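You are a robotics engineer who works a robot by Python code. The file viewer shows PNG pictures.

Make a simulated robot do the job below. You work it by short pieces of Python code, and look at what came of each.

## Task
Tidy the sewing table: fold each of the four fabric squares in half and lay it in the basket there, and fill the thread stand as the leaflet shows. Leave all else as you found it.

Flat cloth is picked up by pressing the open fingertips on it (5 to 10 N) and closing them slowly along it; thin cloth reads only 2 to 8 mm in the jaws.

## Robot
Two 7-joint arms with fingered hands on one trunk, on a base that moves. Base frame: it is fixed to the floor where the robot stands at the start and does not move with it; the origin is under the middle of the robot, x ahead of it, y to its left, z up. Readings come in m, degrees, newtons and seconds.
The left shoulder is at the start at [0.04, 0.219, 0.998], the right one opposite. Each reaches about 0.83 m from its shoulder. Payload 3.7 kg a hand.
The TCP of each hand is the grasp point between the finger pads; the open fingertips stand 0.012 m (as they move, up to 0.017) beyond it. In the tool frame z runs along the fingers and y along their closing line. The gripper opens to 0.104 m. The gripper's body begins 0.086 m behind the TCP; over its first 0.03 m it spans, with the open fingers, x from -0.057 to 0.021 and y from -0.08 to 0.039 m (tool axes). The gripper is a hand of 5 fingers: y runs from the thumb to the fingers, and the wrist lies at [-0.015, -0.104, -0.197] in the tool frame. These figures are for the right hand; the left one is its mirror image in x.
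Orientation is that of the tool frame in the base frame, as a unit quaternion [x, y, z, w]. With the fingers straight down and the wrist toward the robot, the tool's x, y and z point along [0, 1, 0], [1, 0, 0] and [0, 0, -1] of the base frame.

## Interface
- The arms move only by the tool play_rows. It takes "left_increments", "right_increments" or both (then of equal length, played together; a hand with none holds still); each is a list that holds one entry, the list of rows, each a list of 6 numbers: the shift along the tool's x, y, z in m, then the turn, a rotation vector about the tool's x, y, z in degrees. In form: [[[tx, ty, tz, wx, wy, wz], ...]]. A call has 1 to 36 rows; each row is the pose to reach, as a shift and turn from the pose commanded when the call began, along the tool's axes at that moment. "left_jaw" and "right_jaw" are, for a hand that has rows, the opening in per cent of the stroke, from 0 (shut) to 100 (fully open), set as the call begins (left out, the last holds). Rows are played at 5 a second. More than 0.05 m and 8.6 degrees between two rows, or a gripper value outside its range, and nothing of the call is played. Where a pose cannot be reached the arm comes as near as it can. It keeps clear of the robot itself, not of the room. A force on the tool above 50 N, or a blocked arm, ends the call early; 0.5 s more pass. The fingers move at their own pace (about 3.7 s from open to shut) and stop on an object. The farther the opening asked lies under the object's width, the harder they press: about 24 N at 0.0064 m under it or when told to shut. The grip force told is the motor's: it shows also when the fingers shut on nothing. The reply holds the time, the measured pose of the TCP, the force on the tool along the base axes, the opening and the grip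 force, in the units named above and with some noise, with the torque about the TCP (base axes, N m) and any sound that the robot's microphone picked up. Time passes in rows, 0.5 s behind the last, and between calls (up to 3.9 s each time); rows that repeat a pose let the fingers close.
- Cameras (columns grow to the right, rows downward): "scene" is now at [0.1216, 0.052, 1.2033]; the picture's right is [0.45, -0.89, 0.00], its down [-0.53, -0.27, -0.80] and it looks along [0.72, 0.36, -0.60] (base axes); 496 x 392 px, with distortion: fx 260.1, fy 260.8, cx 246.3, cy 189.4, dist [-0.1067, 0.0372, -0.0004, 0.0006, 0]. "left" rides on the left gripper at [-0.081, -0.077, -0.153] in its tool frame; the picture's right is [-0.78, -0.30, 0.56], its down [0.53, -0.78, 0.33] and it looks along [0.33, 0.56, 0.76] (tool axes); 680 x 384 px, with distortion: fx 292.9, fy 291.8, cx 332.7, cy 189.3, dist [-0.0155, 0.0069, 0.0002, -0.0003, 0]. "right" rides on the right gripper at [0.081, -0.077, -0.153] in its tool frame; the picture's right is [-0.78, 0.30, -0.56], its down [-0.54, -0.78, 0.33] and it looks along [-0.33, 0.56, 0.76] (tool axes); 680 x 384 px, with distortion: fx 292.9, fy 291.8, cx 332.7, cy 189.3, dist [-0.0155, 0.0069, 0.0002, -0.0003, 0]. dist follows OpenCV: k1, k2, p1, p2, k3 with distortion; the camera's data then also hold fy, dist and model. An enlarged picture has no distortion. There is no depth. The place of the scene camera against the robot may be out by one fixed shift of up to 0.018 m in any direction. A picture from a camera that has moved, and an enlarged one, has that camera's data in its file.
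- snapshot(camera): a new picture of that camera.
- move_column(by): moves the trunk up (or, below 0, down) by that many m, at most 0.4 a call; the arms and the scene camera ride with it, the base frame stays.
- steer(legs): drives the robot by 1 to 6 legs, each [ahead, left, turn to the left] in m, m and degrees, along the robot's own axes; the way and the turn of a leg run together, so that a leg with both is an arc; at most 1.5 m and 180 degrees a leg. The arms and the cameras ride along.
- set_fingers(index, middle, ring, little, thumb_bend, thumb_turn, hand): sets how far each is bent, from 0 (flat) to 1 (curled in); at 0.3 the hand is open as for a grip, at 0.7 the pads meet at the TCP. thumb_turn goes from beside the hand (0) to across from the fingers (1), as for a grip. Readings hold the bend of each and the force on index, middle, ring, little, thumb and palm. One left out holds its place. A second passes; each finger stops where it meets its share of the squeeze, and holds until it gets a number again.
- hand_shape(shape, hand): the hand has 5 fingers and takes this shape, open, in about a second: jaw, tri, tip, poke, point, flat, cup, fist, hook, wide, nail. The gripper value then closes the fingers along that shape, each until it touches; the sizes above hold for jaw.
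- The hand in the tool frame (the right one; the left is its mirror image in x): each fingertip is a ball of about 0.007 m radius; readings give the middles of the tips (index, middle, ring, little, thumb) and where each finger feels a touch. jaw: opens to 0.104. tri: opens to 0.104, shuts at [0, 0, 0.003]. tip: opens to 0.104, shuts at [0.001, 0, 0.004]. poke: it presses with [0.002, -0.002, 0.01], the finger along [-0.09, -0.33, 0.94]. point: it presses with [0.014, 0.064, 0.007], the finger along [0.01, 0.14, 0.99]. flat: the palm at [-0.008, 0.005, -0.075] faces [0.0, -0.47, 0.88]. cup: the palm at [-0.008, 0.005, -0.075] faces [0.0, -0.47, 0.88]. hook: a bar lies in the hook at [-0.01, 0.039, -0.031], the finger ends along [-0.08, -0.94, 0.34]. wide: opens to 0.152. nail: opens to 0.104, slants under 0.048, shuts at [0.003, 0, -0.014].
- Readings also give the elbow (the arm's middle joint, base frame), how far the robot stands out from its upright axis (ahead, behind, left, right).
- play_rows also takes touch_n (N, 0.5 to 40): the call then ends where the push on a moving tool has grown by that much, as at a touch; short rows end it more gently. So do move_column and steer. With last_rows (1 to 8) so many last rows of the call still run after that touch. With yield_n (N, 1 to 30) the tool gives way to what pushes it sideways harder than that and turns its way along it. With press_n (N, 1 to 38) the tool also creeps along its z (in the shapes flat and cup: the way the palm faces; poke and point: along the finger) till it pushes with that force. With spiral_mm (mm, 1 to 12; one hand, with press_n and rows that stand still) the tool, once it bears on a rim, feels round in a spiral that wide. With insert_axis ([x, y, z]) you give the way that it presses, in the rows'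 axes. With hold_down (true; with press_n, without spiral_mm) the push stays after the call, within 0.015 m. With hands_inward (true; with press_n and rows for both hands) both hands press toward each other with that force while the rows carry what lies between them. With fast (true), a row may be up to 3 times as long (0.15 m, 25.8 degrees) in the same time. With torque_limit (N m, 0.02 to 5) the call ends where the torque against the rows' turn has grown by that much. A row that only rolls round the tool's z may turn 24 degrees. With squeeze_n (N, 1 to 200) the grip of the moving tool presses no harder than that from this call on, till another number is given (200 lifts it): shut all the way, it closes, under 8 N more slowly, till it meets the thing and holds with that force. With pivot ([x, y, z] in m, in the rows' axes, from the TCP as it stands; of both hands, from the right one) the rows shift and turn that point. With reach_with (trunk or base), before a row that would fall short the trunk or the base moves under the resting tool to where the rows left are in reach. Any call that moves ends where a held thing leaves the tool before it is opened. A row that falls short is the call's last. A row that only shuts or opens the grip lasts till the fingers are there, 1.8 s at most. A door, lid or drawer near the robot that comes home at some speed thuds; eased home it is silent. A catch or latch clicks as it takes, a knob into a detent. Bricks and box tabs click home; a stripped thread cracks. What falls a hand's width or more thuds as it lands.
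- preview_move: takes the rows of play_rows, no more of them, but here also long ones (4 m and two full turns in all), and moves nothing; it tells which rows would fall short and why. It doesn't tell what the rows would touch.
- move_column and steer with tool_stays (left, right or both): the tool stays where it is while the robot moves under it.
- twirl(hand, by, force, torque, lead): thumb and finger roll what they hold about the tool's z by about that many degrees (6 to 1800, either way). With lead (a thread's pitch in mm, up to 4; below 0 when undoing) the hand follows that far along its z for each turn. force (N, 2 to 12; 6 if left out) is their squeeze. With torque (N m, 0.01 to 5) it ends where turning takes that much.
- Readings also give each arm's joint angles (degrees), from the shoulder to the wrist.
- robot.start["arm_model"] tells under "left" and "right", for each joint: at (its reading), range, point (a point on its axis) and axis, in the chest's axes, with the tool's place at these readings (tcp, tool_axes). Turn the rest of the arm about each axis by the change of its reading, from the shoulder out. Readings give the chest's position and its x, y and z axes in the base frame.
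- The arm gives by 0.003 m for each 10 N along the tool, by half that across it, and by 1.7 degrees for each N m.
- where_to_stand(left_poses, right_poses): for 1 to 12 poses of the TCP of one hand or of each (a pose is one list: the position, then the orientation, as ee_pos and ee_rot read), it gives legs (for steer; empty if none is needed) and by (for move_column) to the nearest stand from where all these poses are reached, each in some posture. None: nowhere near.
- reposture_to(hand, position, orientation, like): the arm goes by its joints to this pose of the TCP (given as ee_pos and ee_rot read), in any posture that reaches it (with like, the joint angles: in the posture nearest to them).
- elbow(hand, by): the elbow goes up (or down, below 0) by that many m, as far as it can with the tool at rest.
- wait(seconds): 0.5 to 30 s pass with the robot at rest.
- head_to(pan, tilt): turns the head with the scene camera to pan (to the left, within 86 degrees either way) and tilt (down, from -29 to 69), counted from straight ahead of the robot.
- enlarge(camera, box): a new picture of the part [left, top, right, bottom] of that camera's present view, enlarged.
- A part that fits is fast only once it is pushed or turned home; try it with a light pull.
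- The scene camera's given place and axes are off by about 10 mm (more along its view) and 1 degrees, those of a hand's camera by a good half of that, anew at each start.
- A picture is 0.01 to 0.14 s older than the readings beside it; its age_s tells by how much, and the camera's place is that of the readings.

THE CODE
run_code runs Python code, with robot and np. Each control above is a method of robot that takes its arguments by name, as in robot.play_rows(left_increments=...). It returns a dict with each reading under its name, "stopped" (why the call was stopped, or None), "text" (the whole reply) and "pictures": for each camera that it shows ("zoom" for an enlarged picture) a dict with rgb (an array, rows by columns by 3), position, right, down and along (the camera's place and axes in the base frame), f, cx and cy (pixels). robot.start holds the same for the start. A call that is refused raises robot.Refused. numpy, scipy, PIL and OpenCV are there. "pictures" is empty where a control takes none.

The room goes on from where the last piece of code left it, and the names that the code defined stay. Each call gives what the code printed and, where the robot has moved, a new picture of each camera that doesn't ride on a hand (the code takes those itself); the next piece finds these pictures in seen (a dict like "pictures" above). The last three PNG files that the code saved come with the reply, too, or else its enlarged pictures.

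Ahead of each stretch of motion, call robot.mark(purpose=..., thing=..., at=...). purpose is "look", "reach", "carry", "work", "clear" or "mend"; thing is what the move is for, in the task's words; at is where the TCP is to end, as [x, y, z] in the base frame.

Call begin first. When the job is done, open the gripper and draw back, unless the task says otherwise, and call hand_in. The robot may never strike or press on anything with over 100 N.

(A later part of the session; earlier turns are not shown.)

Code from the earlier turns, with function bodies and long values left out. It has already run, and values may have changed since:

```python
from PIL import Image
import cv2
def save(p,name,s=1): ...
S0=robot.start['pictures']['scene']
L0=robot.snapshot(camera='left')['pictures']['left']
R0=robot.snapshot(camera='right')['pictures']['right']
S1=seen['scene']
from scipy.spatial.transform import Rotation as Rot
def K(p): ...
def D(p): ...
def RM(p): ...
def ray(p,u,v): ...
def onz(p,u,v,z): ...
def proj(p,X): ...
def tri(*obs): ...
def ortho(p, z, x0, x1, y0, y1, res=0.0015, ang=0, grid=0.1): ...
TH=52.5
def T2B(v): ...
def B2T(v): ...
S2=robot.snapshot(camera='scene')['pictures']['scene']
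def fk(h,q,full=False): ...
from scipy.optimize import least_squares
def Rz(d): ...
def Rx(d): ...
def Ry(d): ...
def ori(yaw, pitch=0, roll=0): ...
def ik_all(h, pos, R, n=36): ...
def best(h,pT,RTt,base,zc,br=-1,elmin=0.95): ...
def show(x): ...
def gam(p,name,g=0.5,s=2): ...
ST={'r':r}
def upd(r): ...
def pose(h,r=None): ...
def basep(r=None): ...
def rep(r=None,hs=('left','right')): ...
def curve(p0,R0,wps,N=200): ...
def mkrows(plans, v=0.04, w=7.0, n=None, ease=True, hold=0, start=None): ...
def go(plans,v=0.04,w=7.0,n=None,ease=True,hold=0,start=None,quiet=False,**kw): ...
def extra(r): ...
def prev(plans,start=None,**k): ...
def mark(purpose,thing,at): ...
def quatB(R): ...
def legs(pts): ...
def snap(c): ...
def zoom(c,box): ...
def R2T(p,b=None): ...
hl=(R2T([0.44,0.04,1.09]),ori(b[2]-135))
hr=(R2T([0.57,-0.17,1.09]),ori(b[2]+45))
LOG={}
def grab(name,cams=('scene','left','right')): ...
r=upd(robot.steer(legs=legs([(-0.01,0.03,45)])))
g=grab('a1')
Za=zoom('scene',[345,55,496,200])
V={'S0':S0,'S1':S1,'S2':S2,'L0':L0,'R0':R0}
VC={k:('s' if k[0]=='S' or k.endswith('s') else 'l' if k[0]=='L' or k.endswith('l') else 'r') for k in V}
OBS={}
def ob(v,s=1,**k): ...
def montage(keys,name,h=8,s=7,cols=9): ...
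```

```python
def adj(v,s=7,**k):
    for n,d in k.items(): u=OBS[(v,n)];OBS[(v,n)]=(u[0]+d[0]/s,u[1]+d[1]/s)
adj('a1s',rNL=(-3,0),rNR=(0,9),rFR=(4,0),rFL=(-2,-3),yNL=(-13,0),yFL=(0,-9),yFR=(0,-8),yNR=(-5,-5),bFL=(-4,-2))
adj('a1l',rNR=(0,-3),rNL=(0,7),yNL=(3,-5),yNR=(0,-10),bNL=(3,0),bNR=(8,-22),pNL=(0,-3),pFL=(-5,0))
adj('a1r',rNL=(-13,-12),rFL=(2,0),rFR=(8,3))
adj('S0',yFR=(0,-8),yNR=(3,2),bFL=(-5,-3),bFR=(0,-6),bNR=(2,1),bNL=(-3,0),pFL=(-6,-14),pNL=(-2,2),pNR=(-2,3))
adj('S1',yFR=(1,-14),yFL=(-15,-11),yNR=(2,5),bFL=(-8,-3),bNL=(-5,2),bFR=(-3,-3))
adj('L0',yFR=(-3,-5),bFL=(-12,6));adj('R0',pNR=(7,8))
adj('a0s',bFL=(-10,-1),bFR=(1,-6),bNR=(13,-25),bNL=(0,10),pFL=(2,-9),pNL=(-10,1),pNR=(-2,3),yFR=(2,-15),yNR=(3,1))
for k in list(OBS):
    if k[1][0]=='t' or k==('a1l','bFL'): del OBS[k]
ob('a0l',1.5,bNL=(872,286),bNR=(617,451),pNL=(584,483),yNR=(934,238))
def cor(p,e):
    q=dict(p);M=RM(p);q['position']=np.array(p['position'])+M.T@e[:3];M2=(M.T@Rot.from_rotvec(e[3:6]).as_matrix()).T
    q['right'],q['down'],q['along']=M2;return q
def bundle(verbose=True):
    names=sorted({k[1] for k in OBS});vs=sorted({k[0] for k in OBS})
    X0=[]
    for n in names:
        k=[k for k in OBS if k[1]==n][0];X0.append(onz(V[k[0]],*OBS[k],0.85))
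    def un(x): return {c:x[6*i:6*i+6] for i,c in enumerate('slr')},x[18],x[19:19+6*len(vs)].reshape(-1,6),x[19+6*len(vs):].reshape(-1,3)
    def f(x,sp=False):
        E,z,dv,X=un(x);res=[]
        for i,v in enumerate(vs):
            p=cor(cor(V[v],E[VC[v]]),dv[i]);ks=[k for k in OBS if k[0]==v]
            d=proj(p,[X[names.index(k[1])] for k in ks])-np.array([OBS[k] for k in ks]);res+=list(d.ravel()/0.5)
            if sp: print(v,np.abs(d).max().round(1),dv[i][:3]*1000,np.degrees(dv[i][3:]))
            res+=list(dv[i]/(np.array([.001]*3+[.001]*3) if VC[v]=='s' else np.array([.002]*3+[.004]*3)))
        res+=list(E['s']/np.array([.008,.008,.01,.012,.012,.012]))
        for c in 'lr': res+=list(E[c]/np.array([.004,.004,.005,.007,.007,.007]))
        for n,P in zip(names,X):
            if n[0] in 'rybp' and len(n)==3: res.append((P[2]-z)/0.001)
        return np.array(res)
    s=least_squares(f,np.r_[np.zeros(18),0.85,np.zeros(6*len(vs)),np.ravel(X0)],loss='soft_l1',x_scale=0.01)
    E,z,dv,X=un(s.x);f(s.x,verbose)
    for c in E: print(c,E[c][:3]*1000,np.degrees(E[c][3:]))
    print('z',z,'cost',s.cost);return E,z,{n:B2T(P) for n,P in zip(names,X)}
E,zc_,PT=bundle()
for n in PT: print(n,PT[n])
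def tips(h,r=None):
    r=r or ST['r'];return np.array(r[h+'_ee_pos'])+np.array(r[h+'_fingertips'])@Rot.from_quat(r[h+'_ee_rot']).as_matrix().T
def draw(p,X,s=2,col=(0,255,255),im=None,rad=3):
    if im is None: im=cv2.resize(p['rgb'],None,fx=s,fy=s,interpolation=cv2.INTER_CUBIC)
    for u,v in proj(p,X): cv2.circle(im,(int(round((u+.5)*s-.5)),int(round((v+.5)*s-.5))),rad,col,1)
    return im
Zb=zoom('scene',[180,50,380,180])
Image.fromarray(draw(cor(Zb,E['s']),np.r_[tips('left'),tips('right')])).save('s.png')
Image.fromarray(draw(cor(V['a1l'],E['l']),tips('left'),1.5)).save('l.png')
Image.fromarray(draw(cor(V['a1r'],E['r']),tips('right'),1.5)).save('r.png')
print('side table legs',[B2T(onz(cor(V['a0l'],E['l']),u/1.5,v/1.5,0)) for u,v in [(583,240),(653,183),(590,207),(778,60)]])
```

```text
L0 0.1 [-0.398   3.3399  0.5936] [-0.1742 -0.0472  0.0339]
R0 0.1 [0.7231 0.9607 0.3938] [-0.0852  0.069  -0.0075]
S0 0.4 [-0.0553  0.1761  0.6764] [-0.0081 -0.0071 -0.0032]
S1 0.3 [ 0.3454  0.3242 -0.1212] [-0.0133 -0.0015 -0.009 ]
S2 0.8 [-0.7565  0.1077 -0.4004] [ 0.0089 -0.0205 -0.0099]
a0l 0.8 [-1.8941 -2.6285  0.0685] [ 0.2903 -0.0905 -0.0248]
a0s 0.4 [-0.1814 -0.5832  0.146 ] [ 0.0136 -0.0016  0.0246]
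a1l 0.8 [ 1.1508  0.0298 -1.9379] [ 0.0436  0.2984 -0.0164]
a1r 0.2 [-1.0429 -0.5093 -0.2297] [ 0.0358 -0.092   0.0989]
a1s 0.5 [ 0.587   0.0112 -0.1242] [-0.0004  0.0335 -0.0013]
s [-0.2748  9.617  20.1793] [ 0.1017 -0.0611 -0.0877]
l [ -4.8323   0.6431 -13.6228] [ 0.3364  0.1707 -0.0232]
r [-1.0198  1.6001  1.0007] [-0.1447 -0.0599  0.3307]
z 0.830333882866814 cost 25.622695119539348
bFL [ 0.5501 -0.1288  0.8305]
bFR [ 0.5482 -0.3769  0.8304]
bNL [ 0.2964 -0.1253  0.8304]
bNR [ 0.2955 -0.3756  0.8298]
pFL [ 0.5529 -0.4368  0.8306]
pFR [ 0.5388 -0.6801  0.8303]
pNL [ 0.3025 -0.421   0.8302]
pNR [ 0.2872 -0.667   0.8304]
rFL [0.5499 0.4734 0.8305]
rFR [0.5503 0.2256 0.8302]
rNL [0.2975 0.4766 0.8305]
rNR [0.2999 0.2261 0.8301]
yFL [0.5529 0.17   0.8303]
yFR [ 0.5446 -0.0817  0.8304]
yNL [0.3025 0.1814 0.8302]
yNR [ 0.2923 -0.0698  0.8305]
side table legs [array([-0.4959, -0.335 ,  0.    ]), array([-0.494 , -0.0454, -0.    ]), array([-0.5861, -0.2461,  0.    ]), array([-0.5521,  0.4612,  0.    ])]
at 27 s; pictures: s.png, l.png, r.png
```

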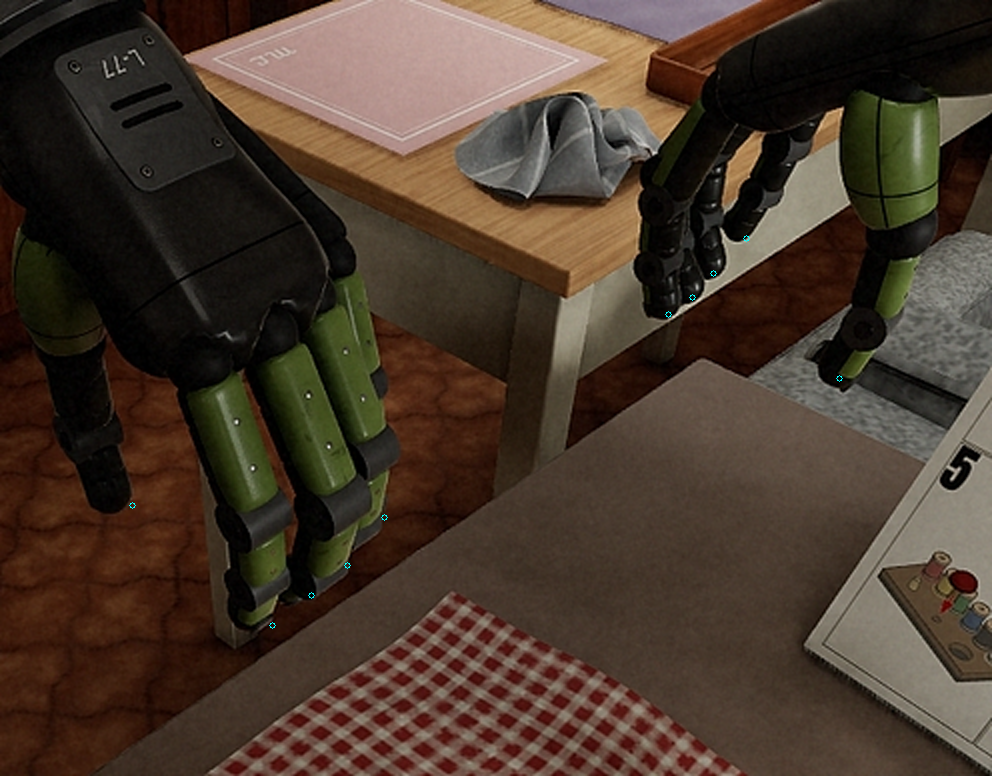

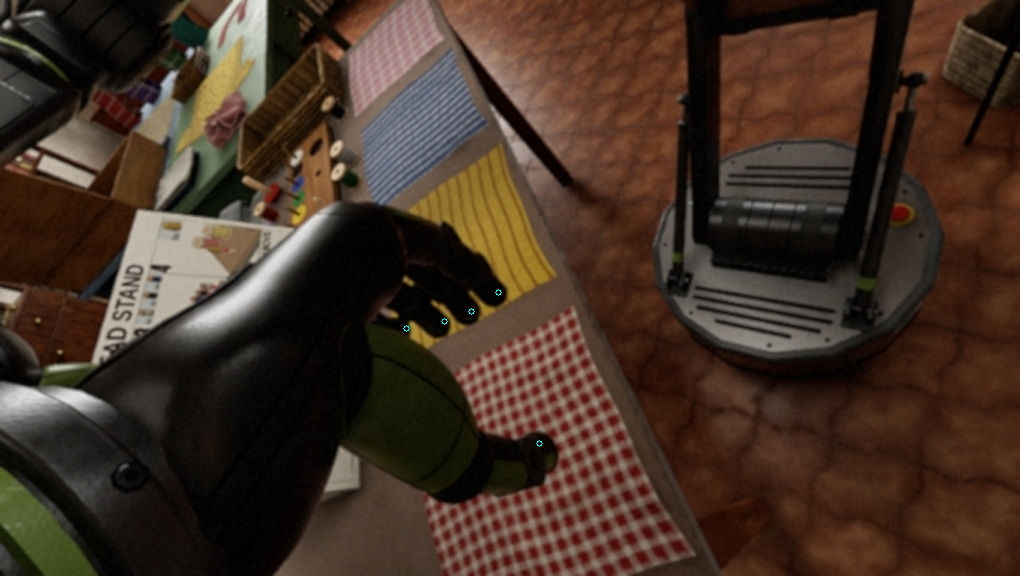

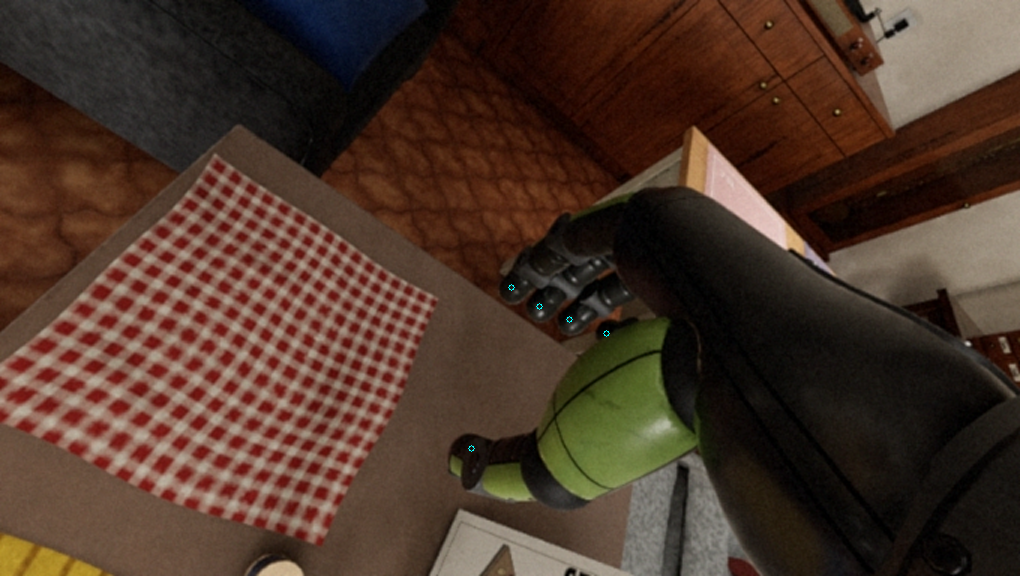

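```python
V['Zb']=Zb;VC['Zb']='s'
META={}  # view -> (reading, posture id, stand id)
for k in ('S0','S1','S2','L0','R0'): META[k]=(robot.start,'p0','b0')
for c in 'slr': META['a0'+c]=(LOG['a0']['r'],'p1','b0');META['a1'+c]=(LOG['a1']['r'],'p1','b1')
META['Zb']=META['a1s']
TIP=[]  # view, hand, finger, u, v
def tp(v,h,s,**k):
    for n,uv in k.items(): TIP.append((v,h,'imrlt'.index(n),(uv[0]+.5)/s-.5,(uv[1]+.5)/s-.5))
tp('Zb','left',2,t=(108,490),i=(252,610));tp('Zb','right',2,t=(836,369),i=(661,298),m=(686,285),r=(710,262),l=(738,225))
tp('a1r','right',1.5,i=(513,289),m=(542,307),r=(574,320),t=(469,450));tp('a1l','left',1.5,i=(492,292),m=(463,309),r=(434,322),t=(538,449))
tp('L0','left',1.5,t=(560,514));tp('R0','right',1.5,t=(445,524))
def rigid(p,c,e):
    q=dict(p);Rr=Rot.from_rotvec(e[3:6]).as_matrix();q['position']=c+Rr@(np.array(p['position'])-c)+e[:3]
    for k in ('right','down','along'): q[k]=Rr@np.array(p[k])
    return q
HN={'l':'left','r':'right'}
def bundle2(fixz=None):
    names=sorted({k[1] for k in OBS});vs=sorted({k[0] for k in OBS}|{t[0] for t in TIP})
    ps=sorted({(META[v][1],h) for v in vs for h in ('left','right')});bs=sorted({META[v][2] for v in vs})
    X0=[onz(V[k[0]],*OBS[k],0.84) for k in [[k for k in OBS if k[1]==n][0] for n in names]]
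    def un(x):
        i=22;P=dict(zip(ps,x[i:i+6*len(ps)].reshape(-1,6)));i+=6*len(ps);B=dict(zip(bs,x[i:i+3*len(bs)].reshape(-1,3)));i+=3*len(bs)
        return {c:x[6*j:6*j+6] for j,c in enumerate('slr')},x[18:21],x[21],P,B,x[i:].reshape(-1,3)
    def f(x,sp=False):
        E,sh,z,P,B,X=un(x);res=[]
        for v in vs:
            r,pid,bid=META[v];c=VC[v];p=cor(V[v],E[c]);Rb=Rz(r['robot x, y, heading'][2])
            te=lambda h:np.r_[Rb@P[(pid,h)][:3],Rb@P[(pid,h)][3:]]
            if c=='s': p['position']=p['position']+Rb@sh
            tt=[t for t in TIP if t[0]==v];dd=[]
            for _,h,fi,u,w in tt:
                Xt=tips(h,r)[fi]
                if c=='s': e=te(h);cc=np.array(r[h+'_ee_pos']);Xt=cc+Rot.from_rotvec(e[3:]).apply(Xt-cc)+e[:3]
                d=proj(p,Xt)[0]-[u,w];res+=list(d/(p['f']/260*1.0));dd.append(d.round(1))
            if c!='s': p=rigid(p,np.array(r[HN[c]+'_ee_pos']),te(HN[c]))
            p=rigid(p,np.r_[r['robot x, y, heading'][:2],0],np.r_[B[bid][:2],0,0,0,B[bid][2]])
            ks=[k for k in OBS if k[0]==v];d=np.zeros(1)
            if ks: d=proj(p,[X[names.index(k[1])] for k in ks])-np.array([OBS[k] for k in ks]);res+=list(d.ravel()/0.5)
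            if sp: print(v,np.abs(d).max().round(1),dd)
        res+=list(E['s']/np.array([.006,.006,.01,.012,.012,.012]))+list(sh/0.008)
        for c in 'lr': res+=list(E[c]/np.array([.004,.004,.005,.007,.007,.007]))
        for k in P: res+=list(P[k]/np.array([.0025]*3+[.005]*3))
        for k in B: res+=list(B[k]/(np.array([.004,.004,.006]) if k!='b0' else 1e-4))
        for n,Q in zip(names,X):
            if n[0] in 'rybp' and len(n)==3: res.append((Q[2]-z)/0.001)
        if fixz: res.append((z-fixz)/0.002)
        return np.array(res)
    s=least_squares(f,np.r_[np.zeros(21),0.84,np.zeros(6*len(ps)+3*len(bs)),np.ravel(X0)],loss='soft_l1',x_scale=0.01)
    E,sh,z,P,B,X=un(s.x);f(s.x,True)
    for c in E: print(c,E[c][:3]*1000,np.degrees(E[c][3:]))
    for k in P: print(k,P[k][:3]*1000,np.degrees(P[k][3:]))
    print('shift',sh*1000,B,'z',z,'cost',s.cost);return E,sh,z,P,B,{n:B2T(Q) for n,Q in zip(names,X)}
E,SH,ZT,PE,BE,PT=bundle2()
for n in PT: print(n,PT[n])
```

```text
L0 0.1 [array([-1.9, -0.4])]
R0 0.1 [array([ 2. , -0.8])]
S0 0.5 []
S1 0.4 []
S2 1.3 []
Zb 0.0 [array([ 2.7, -0.4]), array([ 2.2, -0.3]), array([ 0.6, -0.9]), array([0.5, 2.8]), array([0.4, 0.7]), array([-1. ,  0.1]), array([1.4, 0.5])]
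a0l 2.7 []
a0s 0.9 []
a1l 1.1 [array([ 0.7, -1.5]), array([0.7, 0.7]), array([ 0.6, -0.3]), array([-0. ,  2.8])]
a1r 0.2 [array([-0.2, -1.6]), array([ 0.3, -0. ]), array([-0.3,  0. ]), array([-0.7,  4.3])]
a1s 2.7 []
s [ 0.3516 10.6545 19.349 ] [0.0488 0.2116 0.1671]
l [-3.2052  1.6207  1.2026] [0.2602 0.4065 0.3977]
r [-0.681   0.2443 10.7591] [-0.6945 -0.3667 -0.4623]
('p0', 'left') [-0.3558 -3.1056  0.1713] [-0.0697 -0.0064 -0.0441]
('p0', 'right') [-0.1173 -2.2459 -0.0832] [-0.0662  0.0075 -0.061 ]
('p1', 'left') [-0.1375  2.4217  1.7527] [-0.0164  0.0642  0.0017]
('p1', 'right') [-2.0292  1.7722 -1.0478] [-0.1533  0.1707  0.0092]
shift [ 5.1936  0.8872 -8.1197] {'b0': array([-0.,  0.,  0.]), 'b1': array([ 0.0035, -0.0017, -0.0049])} z 0.8223497672633123 cost 69.62238933819107
bFL [ 0.5509 -0.1349  0.8223]
bFR [ 0.547  -0.3822  0.8224]
bNL [ 0.2983 -0.1299  0.8218]
bNR [ 0.2957 -0.3791  0.8212]
pFL [ 0.5508 -0.4417  0.8227]
pFR [ 0.5349 -0.6846  0.8223]
pNL [ 0.3023 -0.4249  0.8217]
pNR [ 0.2846 -0.67    0.8225]
rFL [0.5552 0.4655 0.8226]
rFR [0.5575 0.219  0.8219]
rNL [0.3058 0.4655 0.8238]
rNR [0.3051 0.2192 0.8234]
yFL [0.5562 0.1635 0.8223]
yFR [ 0.5459 -0.088   0.8222]
yNL [0.3075 0.1745 0.823 ]
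yNR [ 0.2946 -0.0743  0.8218]
at 27 s; pictures: none, as the robot has not moved
```

```python
E1={'s':np.r_[-0.0003,0.0096,0.0202,np.radians([0.1,-0.06,-0.09])],'l':np.r_[-0.003,0.0016,0.0,np.radians([0.26,0.4,0.4])],'r':np.r_[-0.001,0.001,0.003,np.radians([-0.4,-0.2,0])]}
CMD={}
def go2(plans,**kw):
    st={h:CMD.get(h) or pose(h) for h in plans}
    r=go(plans,start=st,**kw)
    for h in plans:
        Rl=[w[1] for w in plans[h] if len(w)>1 and w[1] is not None]
        tgt=(np.array(plans[h][-1][0],float),Rl[-1] if Rl else st[h][1])
        CMD[h]=tgt if (r['stopped'] is None and not any(k in kw for k in('press_n','yield_n')) and np.linalg.norm(pose(h)[0]-tgt[0])<0.004) else None
    return r
mark('reach','red checked fabric square',[0.503,0.346,0.84])
pl={'left':[([0.347,0.347,0.87],ori(-90))],'right':[([0.503,0.346,0.87],ori(90))]}
prev(pl)
r=go2(pl,v=0.035)
g=grab('a2')
save(g['scene'],'s.png',2);save(g['left'],'l.png',1.5);save(g['right'],'r.png',1.5)
```

```text
every row is in reach
left fingertips at the last pose, as now bent (base frame): [[-0.038, 0.46, 0.866], [-0.028, 0.473, 0.866], [-0.017, 0.485, 0.87], [-0.007, 0.496, 0.882], [-0.094, 0.51, 0.867]]
right fingertips at the last pose, as now bent (base frame): [[-0.001, 0.628, 0.866], [0.009, 0.641, 0.866], [0.018, 0.655, 0.87], [0.029, 0.665, 0.881], [0.062, 0.587, 0.867]]
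t 28.8 stopped None base [-0.0056  0.0304 44.9   ] chest 1.1984
  left [0.3471 0.3476 0.8699] zax [-0.003  0.004 -1.   ] yaw -89.8 F [ 0.   0.1 -0.3] w 0.0596 ff [0.0, 0.1, 0.1, 0.0, 0.0, 0.0] q [ 67   6 -72  54  99 -89 -90]
  right [0.5035 0.3462 0.87  ] zax [ 0.004  0.    -1.   ] yaw 90.1 F [-0.5  0.1  0.2] w 0.0616 ff [0.0, 0.0, 0.0, 0.0, 0.0, 0.0] q [ 74  39 -89  80  81 -42  -4]
   > left joints allow a turn about the tool's z of: [40.0, -250.0]
   > right joints allow a turn about the tool's z of: [110.0, -60.0]
at 29 s; pictures: scene, s.png, l.png, r.png
```

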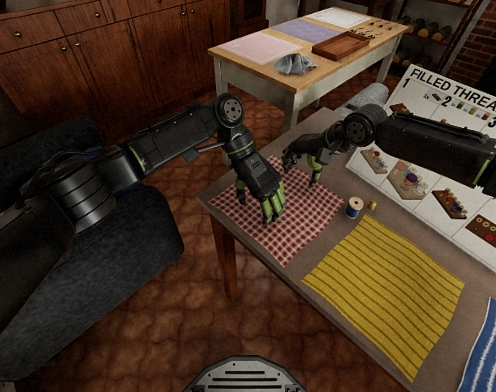

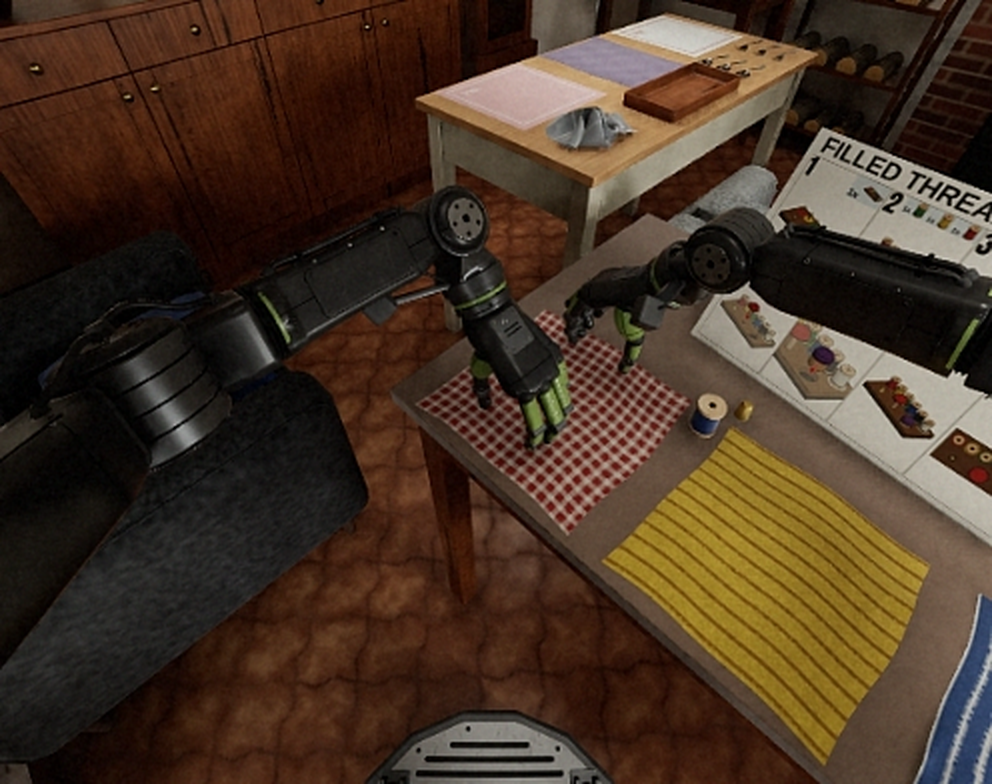

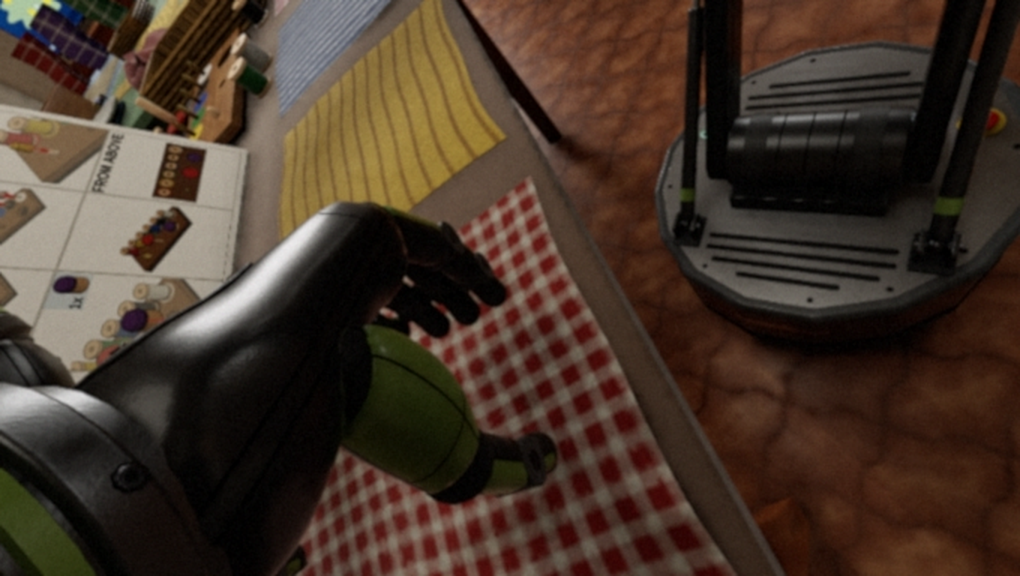

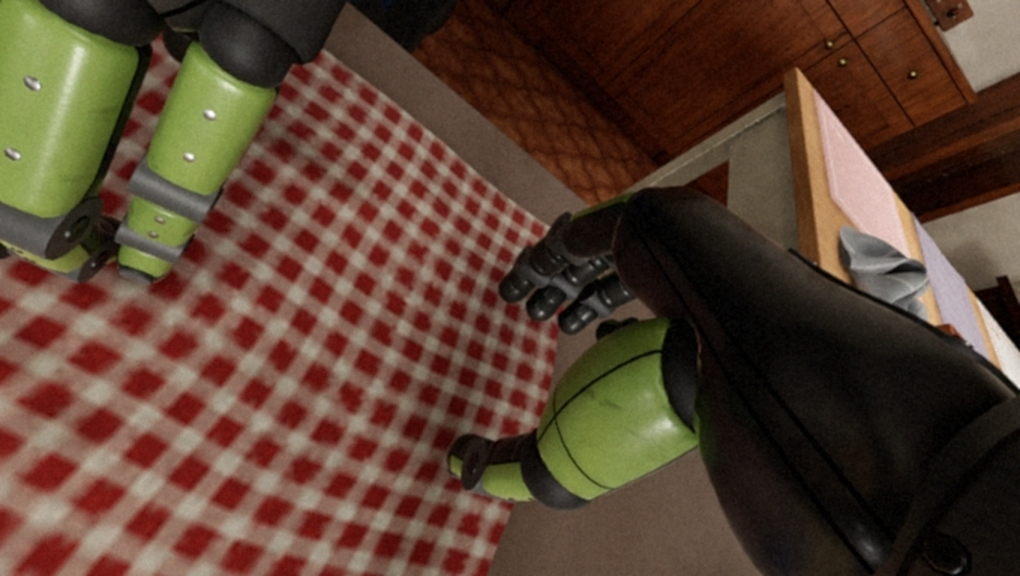

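```python
def orthoT(p,z,a0,a1,l0,l1,res=0.0007,grid=0.05,pts=()):
    im=ortho(p,z,a0,a1,l0,l1,res,TH,grid)
    for q in pts: cv2.circle(im,(int(round((l1-q[1])/res)),int(round((a1-q[0])/res))),4,(0,255,0),1)
    return im
print('left cam rNR',tri((cor(V['a1l'],E1['l']),*OBS[('a1l','rNR')]),(cor(g['left'],E1['l']),531/1.5,176/1.5)))
print('left cam yNL',tri((cor(V['a1l'],E1['l']),*OBS[('a1l','yNL')]),(cor(g['left'],E1['l']),506/1.5,138/1.5)))
for z in (0.825,0.83,0.835):
    print(z,B2T(onz(cor(g['left'],E1['l']),531/1.5,176/1.5,z)),B2T(onz(cor(V['a1l'],E1['l']),*OBS[('a1l','rNR')],z)),B2T(onz(cor(V['a1l'],E1['l']),*OBS[('a1l','rNL')],z)))
pts=[pose('left')[0],pose('right')[0]]
ims=[orthoT(cor(p,E1[c]),0.83,0.27,0.6,0.18,0.52,pts=pts) for p,c in ((g['left'],'l'),(g['right'],'r'),(V['a1l'],'l'),(V['a1r'],'r'))]
Image.fromarray(np.vstack([np.hstack(ims[:2]),np.hstack(ims[2:])])).save('o.png')
```

```text
left cam rNR (array([0.0111, 0.3778, 0.8204]), [0.001, 0.001])
left cam yNL (array([0.0484, 0.3529, 0.8203]), [0.0007, 0.0007])
0.825 [0.3066 0.2253 0.825 ] [0.3043 0.2239 0.825 ] [0.3037 0.4695 0.825 ]
0.83 [0.3057 0.2303 0.83  ] [0.303  0.2265 0.83  ] [0.3024 0.4693 0.83  ]
0.835 [0.3047 0.2353 0.835 ] [0.3017 0.2292 0.835 ] [0.3011 0.469  0.835 ]
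at 29 s; pictures: o.png
```

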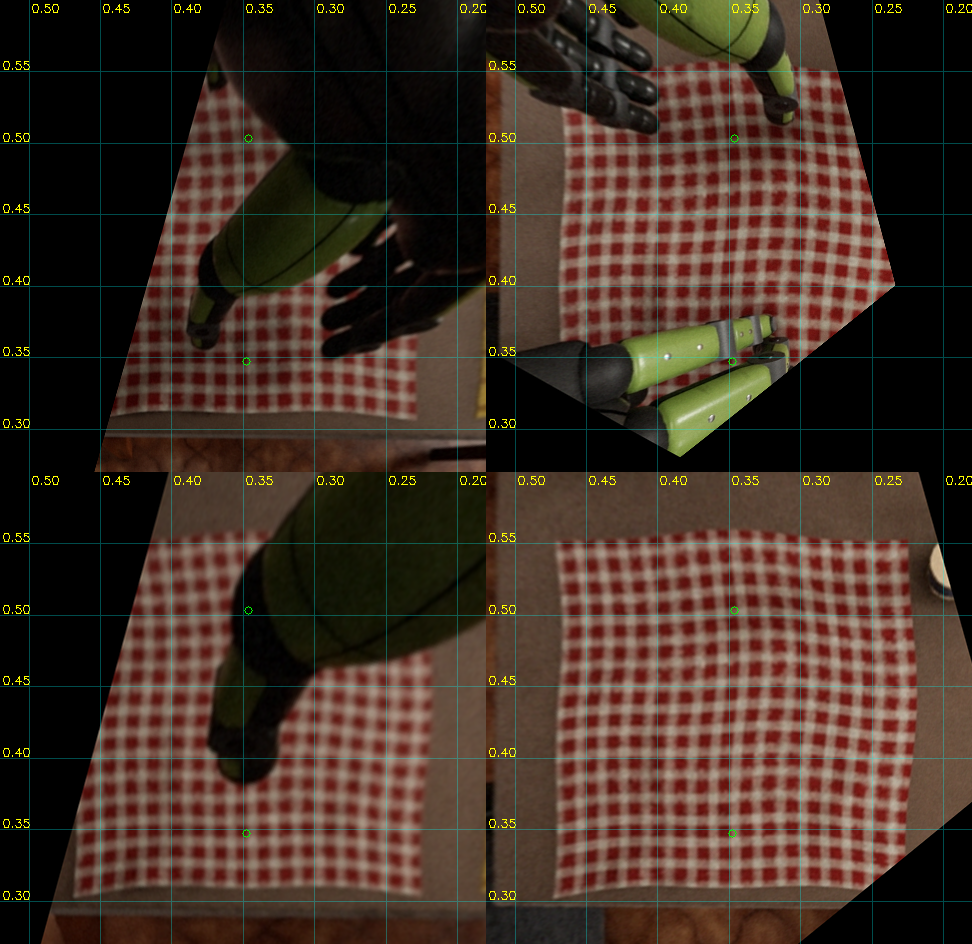

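```python
r=go2({'left':[([0.355,0.346,0.848],ori(-90)),([0.355,0.346,0.828],)],'right':[([0.507,0.345,0.848],ori(90)),([0.507,0.345,0.828],)]},v=0.006,ease=False,touch_n=3)
Z6r=[[0,0,0,0,0,0]]
r=upd(robot.play_rows(left_increments=[Z6r*6],right_increments=[Z6r*6],press_n=7));rep();extra(r)
CMD={}
print(r['left_fingertips'],r['right_fingertips'])
g=grab('a3')
save(g['left'],'l.png',1.5);save(g['right'],'r.png',1.5)
```

```text
t 31.1 stopped stopped in row 8 (left hand): the force on the tool changed by as much as was asked; the commanded pose now lies on the row's line, as far along as the tool got base [-0.0056  0.0304 44.9   ] chest 1.1984
  left [0.3556 0.3463 0.8371] zax [-0.002  0.001 -1.   ] yaw -89.8 F [-0.1  0.4  1.8] w 0.06 ff [0.1, 0.0, 0.0, 0.0, 0.0, 0.0] q [ 66   2 -72  46  98 -88 -96]
  right [0.5079 0.3449 0.8366] zax [ 0.004  0.    -1.   ] yaw 90.0 F [ 0.1 -0.   0.3] w 0.0616 ff [0.0, 0.0, 0.0, 0.0, 0.1, 0.0] q [ 70  37 -89  76  81 -39  -7]
   > left joints allow a turn about the tool's z of: [20.0, -240.0]
   > right joints allow a turn about the tool's z of: [110.0, -60.0]
   > stopped in row 8 (left hand): the force on the tool changed by as much as was asked; the commanded pose now lies on the row's line, as far along as the tool got
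t 32.8 stopped None base [-0.0056  0.0304 44.9   ] chest 1.1984
  left [0.3553 0.3461 0.8366] zax [ 0.  0. -1.] yaw -89.8 F [-0.2  1.4  8.3] w 0.06 ff [0.0, 0.0, 0.0, 0.0, 0.0, 0.1] q [ 65   2 -72  46  98 -88 -96]
  right [0.5078 0.3463 0.8354] zax [ 0.007  0.01  -1.   ] yaw 90.0 F [-0.5 -1.1  7. ] w 0.058 ff [0.3, 0.0, 0.0, 0.0, 0.0, 0.1] q [ 70  37 -88  76  81 -38  -8]
   > left joints allow a turn about the tool's z of: [20.0, -180.0]
   > right joints allow a turn about the tool's z of: [110.0, -60.0]
[[-0.0067, 0.0372, 0.004], [0.0113, 0.0369, 0.0036], [0.0265, 0.0383, -0.0004], [0.042, 0.0397, -0.0119], [-0.0004, -0.0382, 0.0028]] [[0.0067, 0.037, 0.0041], [-0.0115, 0.0357, 0.0032], [-0.0269, 0.0383, -0.0001], [-0.0424, 0.0356, -0.0108], [0.0002, -0.0373, 0.0018]]
at 33 s; pictures: scene, l.png, r.png
```

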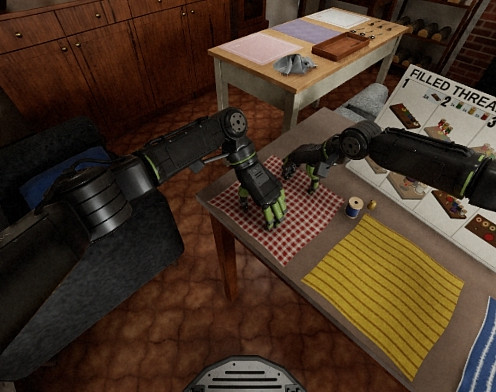

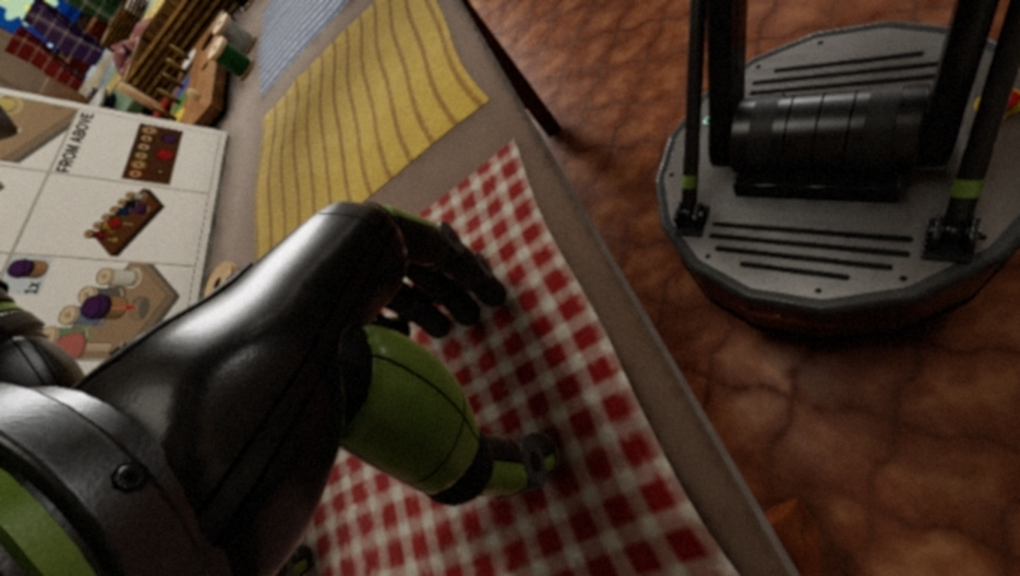

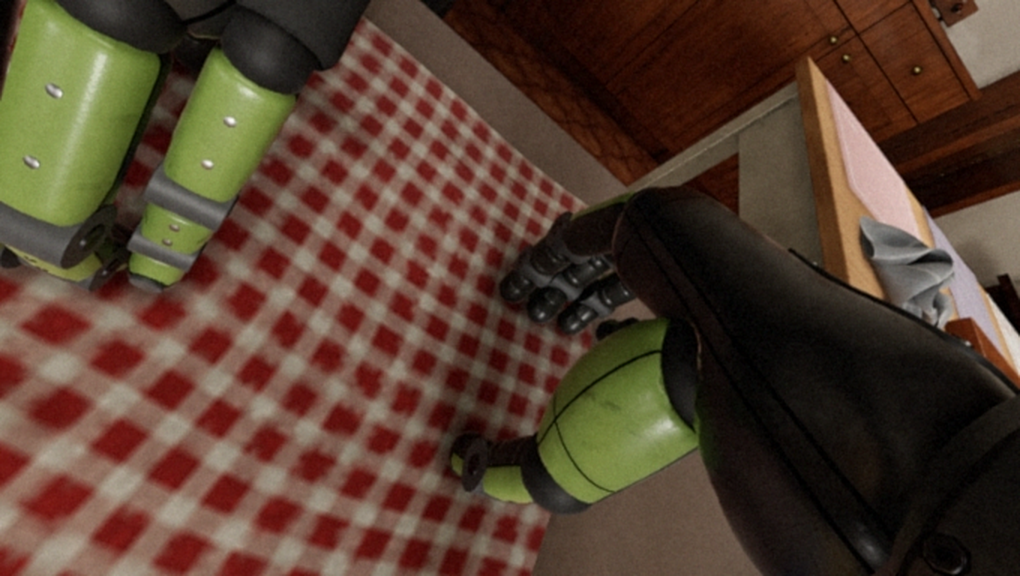

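```python
print(B2T(r['left_moment']),B2T(r['right_moment']))
mark('work','red checked fabric square',[0.507,0.345,0.836])
r=upd(robot.play_rows(left_increments=[Z6r*13],right_increments=[Z6r*13],press_n=7,left_jaw=0,right_jaw=0));rep();extra(r)
print(r['left_fingertips'],r['right_fingertips'],r['left_finger_force'],r['right_finger_force'])
g=grab('a4')
save(zoom('scene',[190,130,370,280]),'s.png',2);save(g['left'],'l.png',1.5);save(g['right'],'r.png',1.5)
```

```text
[ 0.0024 -0.036  -0.02  ] [ 0.2072 -0.1057 -0.03  ]
t 39.5 stopped None base [-0.0056  0.0304 44.9   ] chest 1.1984
  left [0.356  0.3456 0.8364] zax [ 0.002 -0.001 -1.   ] yaw -89.8 F [ 0.6 -0.8  6.4] w 0.0048 ff [0.1, 0.0, 0.1, 0.0, 0.0, 0.0] q [ 65   1 -72  46  97 -88 -96]
  right [0.5083 0.3453 0.8359] zax [ 0.006  0.004 -1.   ] yaw 89.9 F [ 0.  -1.4  7.9] w 0.0 ff [0.0, 0.0, 0.1, 0.1, 0.0, 0.0] q [ 70  37 -88  76  81 -39  -7]
   > left joints allow a turn about the tool's z of: [20.0, -180.0]
   > right joints allow a turn about the tool's z of: [110.0, -60.0]
[[-0.0057, 0.0193, 0.0031], [0.0111, 0.0076, 0.0029], [0.0273, 0.0116, 0.0015], [0.0424, 0.0135, -0.013], [-0.0026, 0.0059, -0.0001]] [[0.0081, 0.0063, 0.0036], [-0.0096, -0.0001, 0.0042], [-0.0274, -0.0003, 0.001], [-0.0427, 0.0019, -0.0122], [0.0023, -0.0062, 0.0027]] 24.2 23.7
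at 39 s; pictures: scene, s.png, l.png, r.png
```

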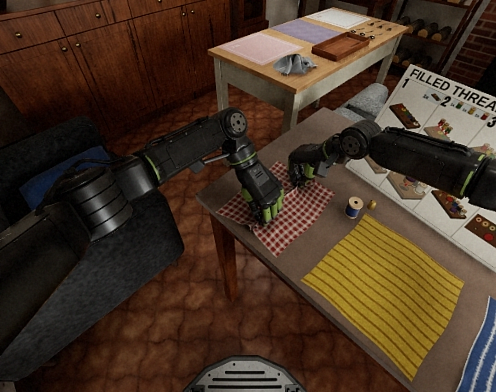

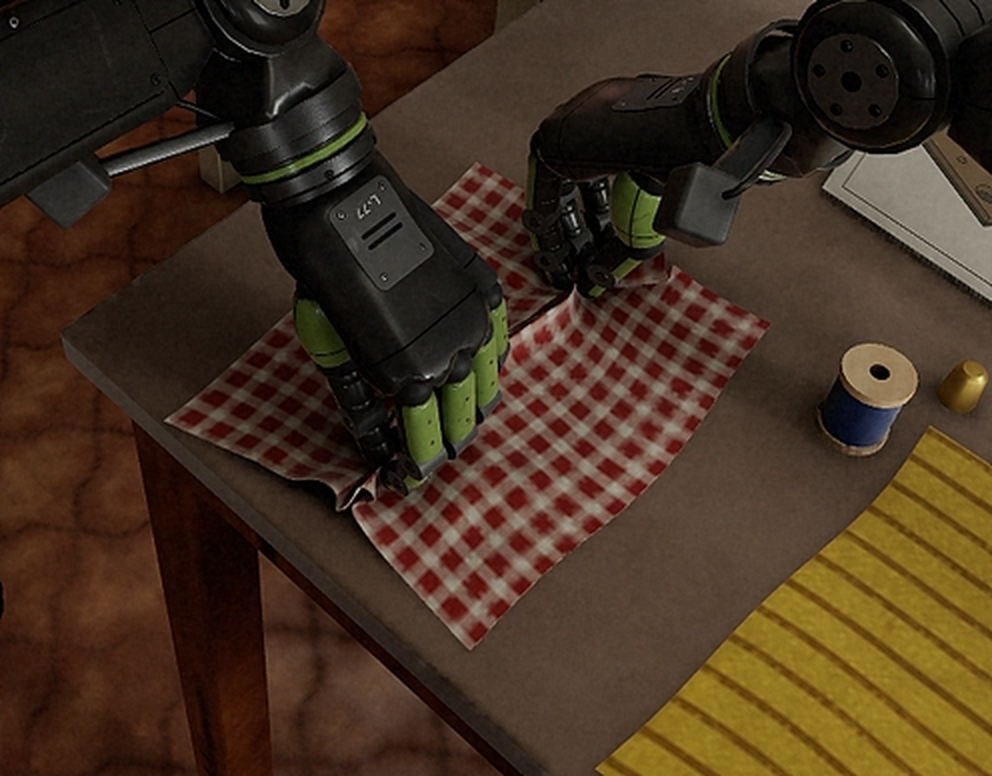

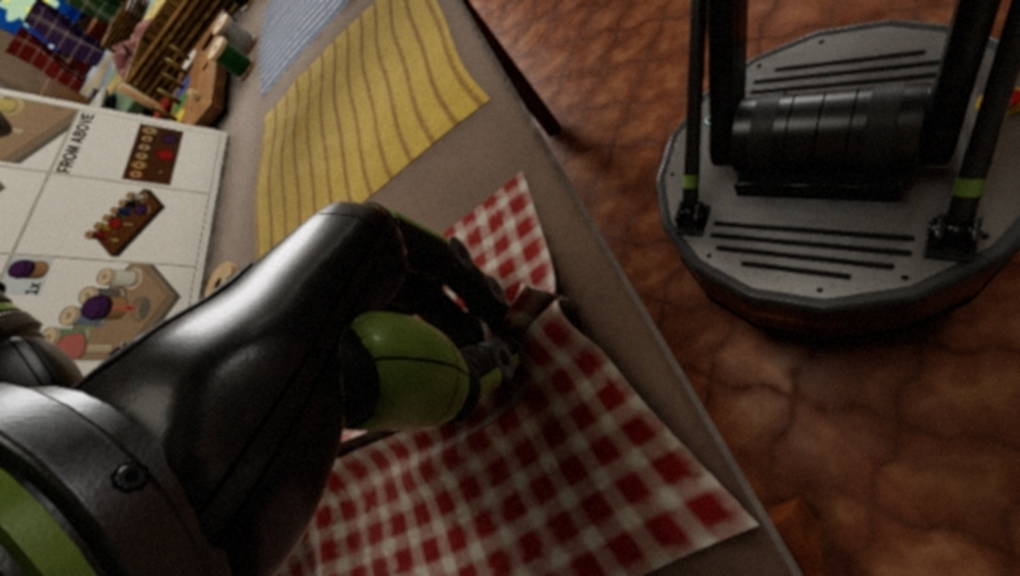

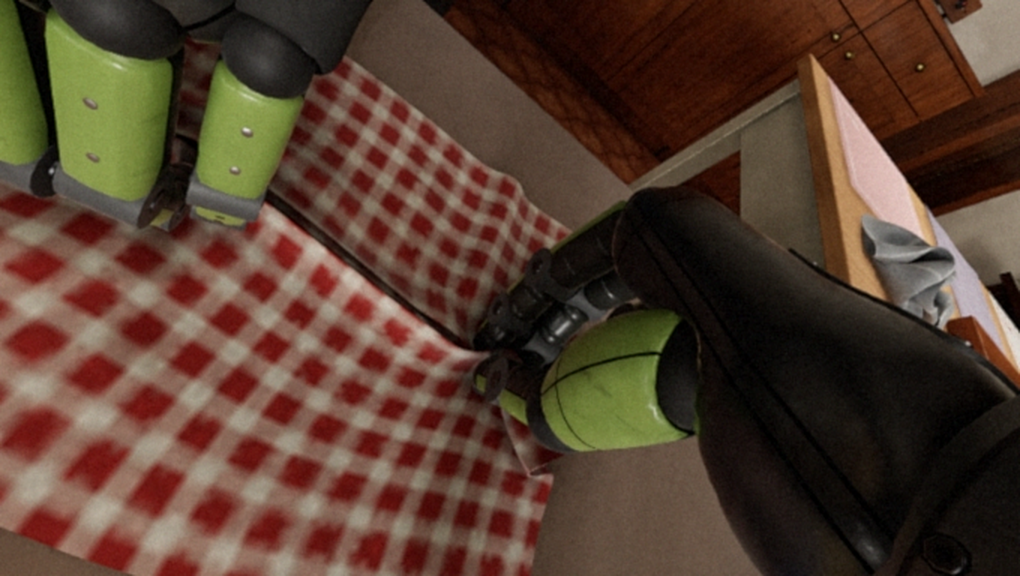

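```python
mark('work','red checked fabric square',[0.508,0.345,1.04])
r=go2({'left':[([0.356,0.346,0.87],ori(-90)),([0.356,0.346,1.04],)],'right':[([0.508,0.345,0.87],ori(90)),([0.508,0.345,1.04],)]},v=0.018)
print(r['left_fingertips'],r['right_fingertips'])
g=grab('a5')
save(zoom('scene',[170,70,390,260]),'s.png',2);save(g['left'],'l.png',1.5);save(g['right'],'r.png',1.5)
```

```text
t 42.5 stopped None base [-0.0056  0.0304 44.9   ] chest 1.1986
  left [0.3563 0.346  1.0369] zax [ 0.002 -0.001 -1.   ] yaw -90.3 F [ 0.8 -0.2 -0.1] w 0.004 ff [0.0, 0.0, 0.0, 0.0, 0.0, 0.1] q [  81    4  -63   57  106 -102  -78]
  right [0.5076 0.3453 1.0364] zax [-0.005 -0.006 -1.   ] yaw 90.0 F [-0.5  0.2 -0.6] w 0.0 ff [0.0, 0.0, 0.0, 0.0, 0.0, 0.1] q [ 88  40 -81  84  89 -62  -2]
   > left joints allow a turn about the tool's z of: [30.0, -250.0]
   > right joints allow a turn about the tool's z of: [110.0, -70.0]
[[-0.007, 0.019, 0.0028], [0.0108, 0.0076, 0.0041], [0.0273, 0.0116, 0.0015], [0.042, 0.0124, -0.0122], [-0.0027, 0.0062, -0.0007]] [[0.0081, 0.0063, 0.0036], [-0.0096, -0.0001, 0.0042], [-0.0274, -0.0003, 0.001], [-0.0427, 0.0019, -0.0122], [0.0023, -0.0062, 0.0027]]
at 43 s; pictures: scene, s.png, l.png, r.png
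```

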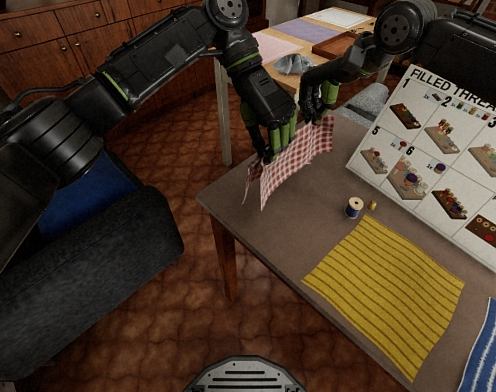

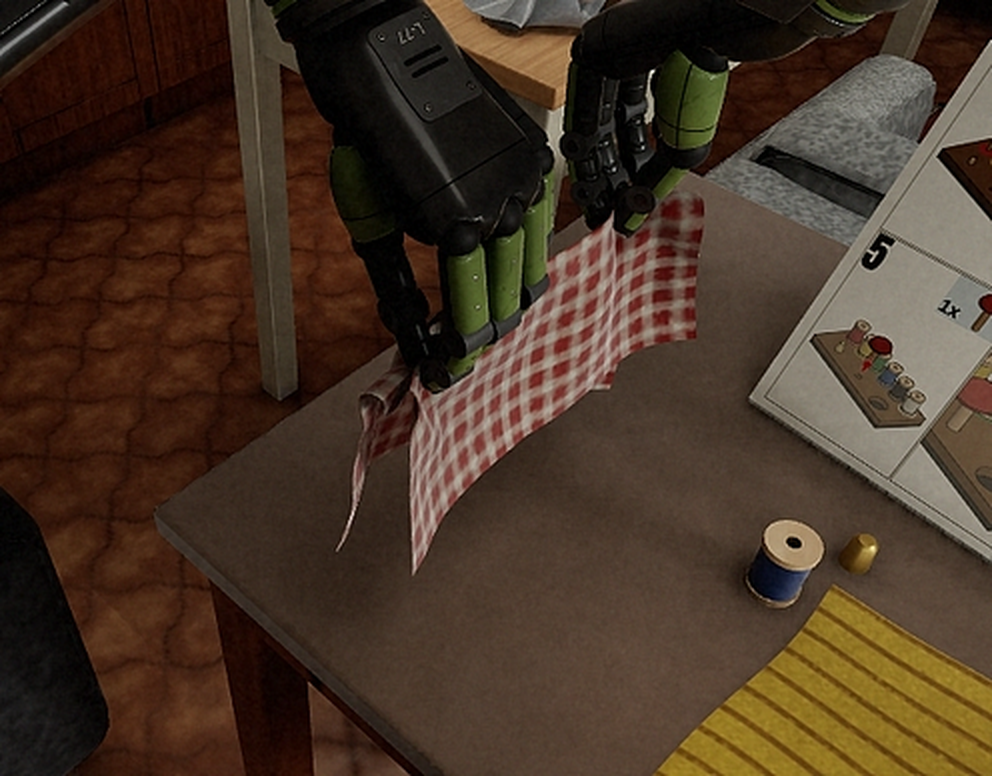

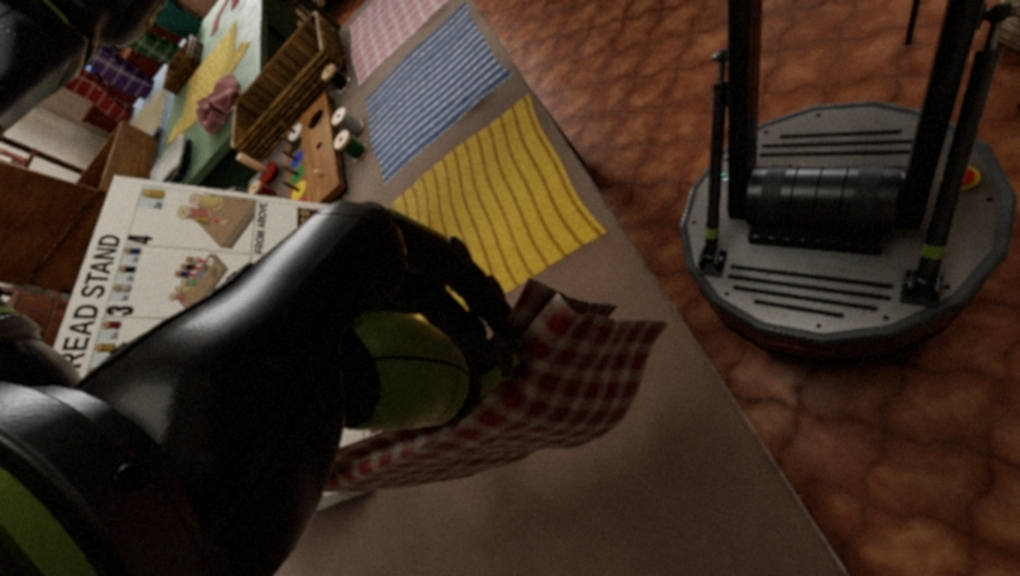

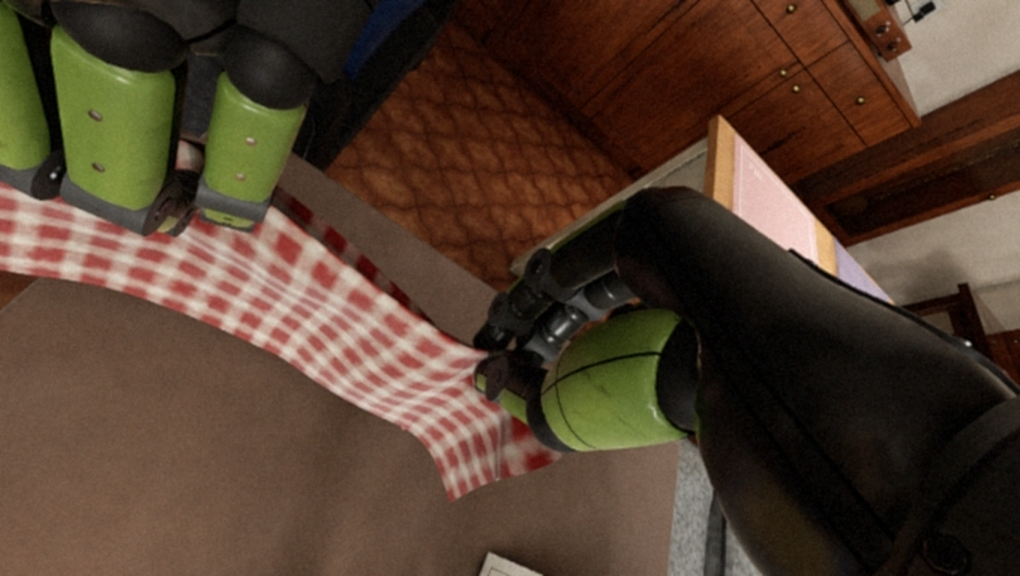

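```python
def cs(p,r=None):
    r=r or ST['r'];q=cor(p,E['s']);q['position']=q['position']+Rz(r['robot x, y, heading'][2])@SH;return q
Zc=zoom('scene',[170,70,390,260]);Zd=zoom('scene',[235,140,305,215]);Ze=zoom('left',[320,160,460,260])
save(Zd,'s.png',2);save(Ze,'l.png',1.5)
pl_=cor(g['left'],E1['l']);pr_=cor(g['right'],E1['r'])
for nm,o in (('near right corner',((cs(Zc),413/2,574/2),(pl_,616/1.5,306/1.5))),('near left corner',((cs(Zc),337/2,551/2),(pl_,666/1.5,323/1.5))),('far right corner',((cs(Zc),696/2,338/2),(pr_,451/1.5,501/1.5)))):
    X,e=tri(*o);print(nm,B2T(X),e)
```

```text
near right corner [0.3149 0.3071 0.9395] [0.003, 0.003]
near left corner [0.2935 0.337  0.9508] [0.004, 0.004]
far right corner [0.5516 0.3007 0.945 ] [0.0008, 0.0008]
at 43 s; pictures: s.png, l.png
```

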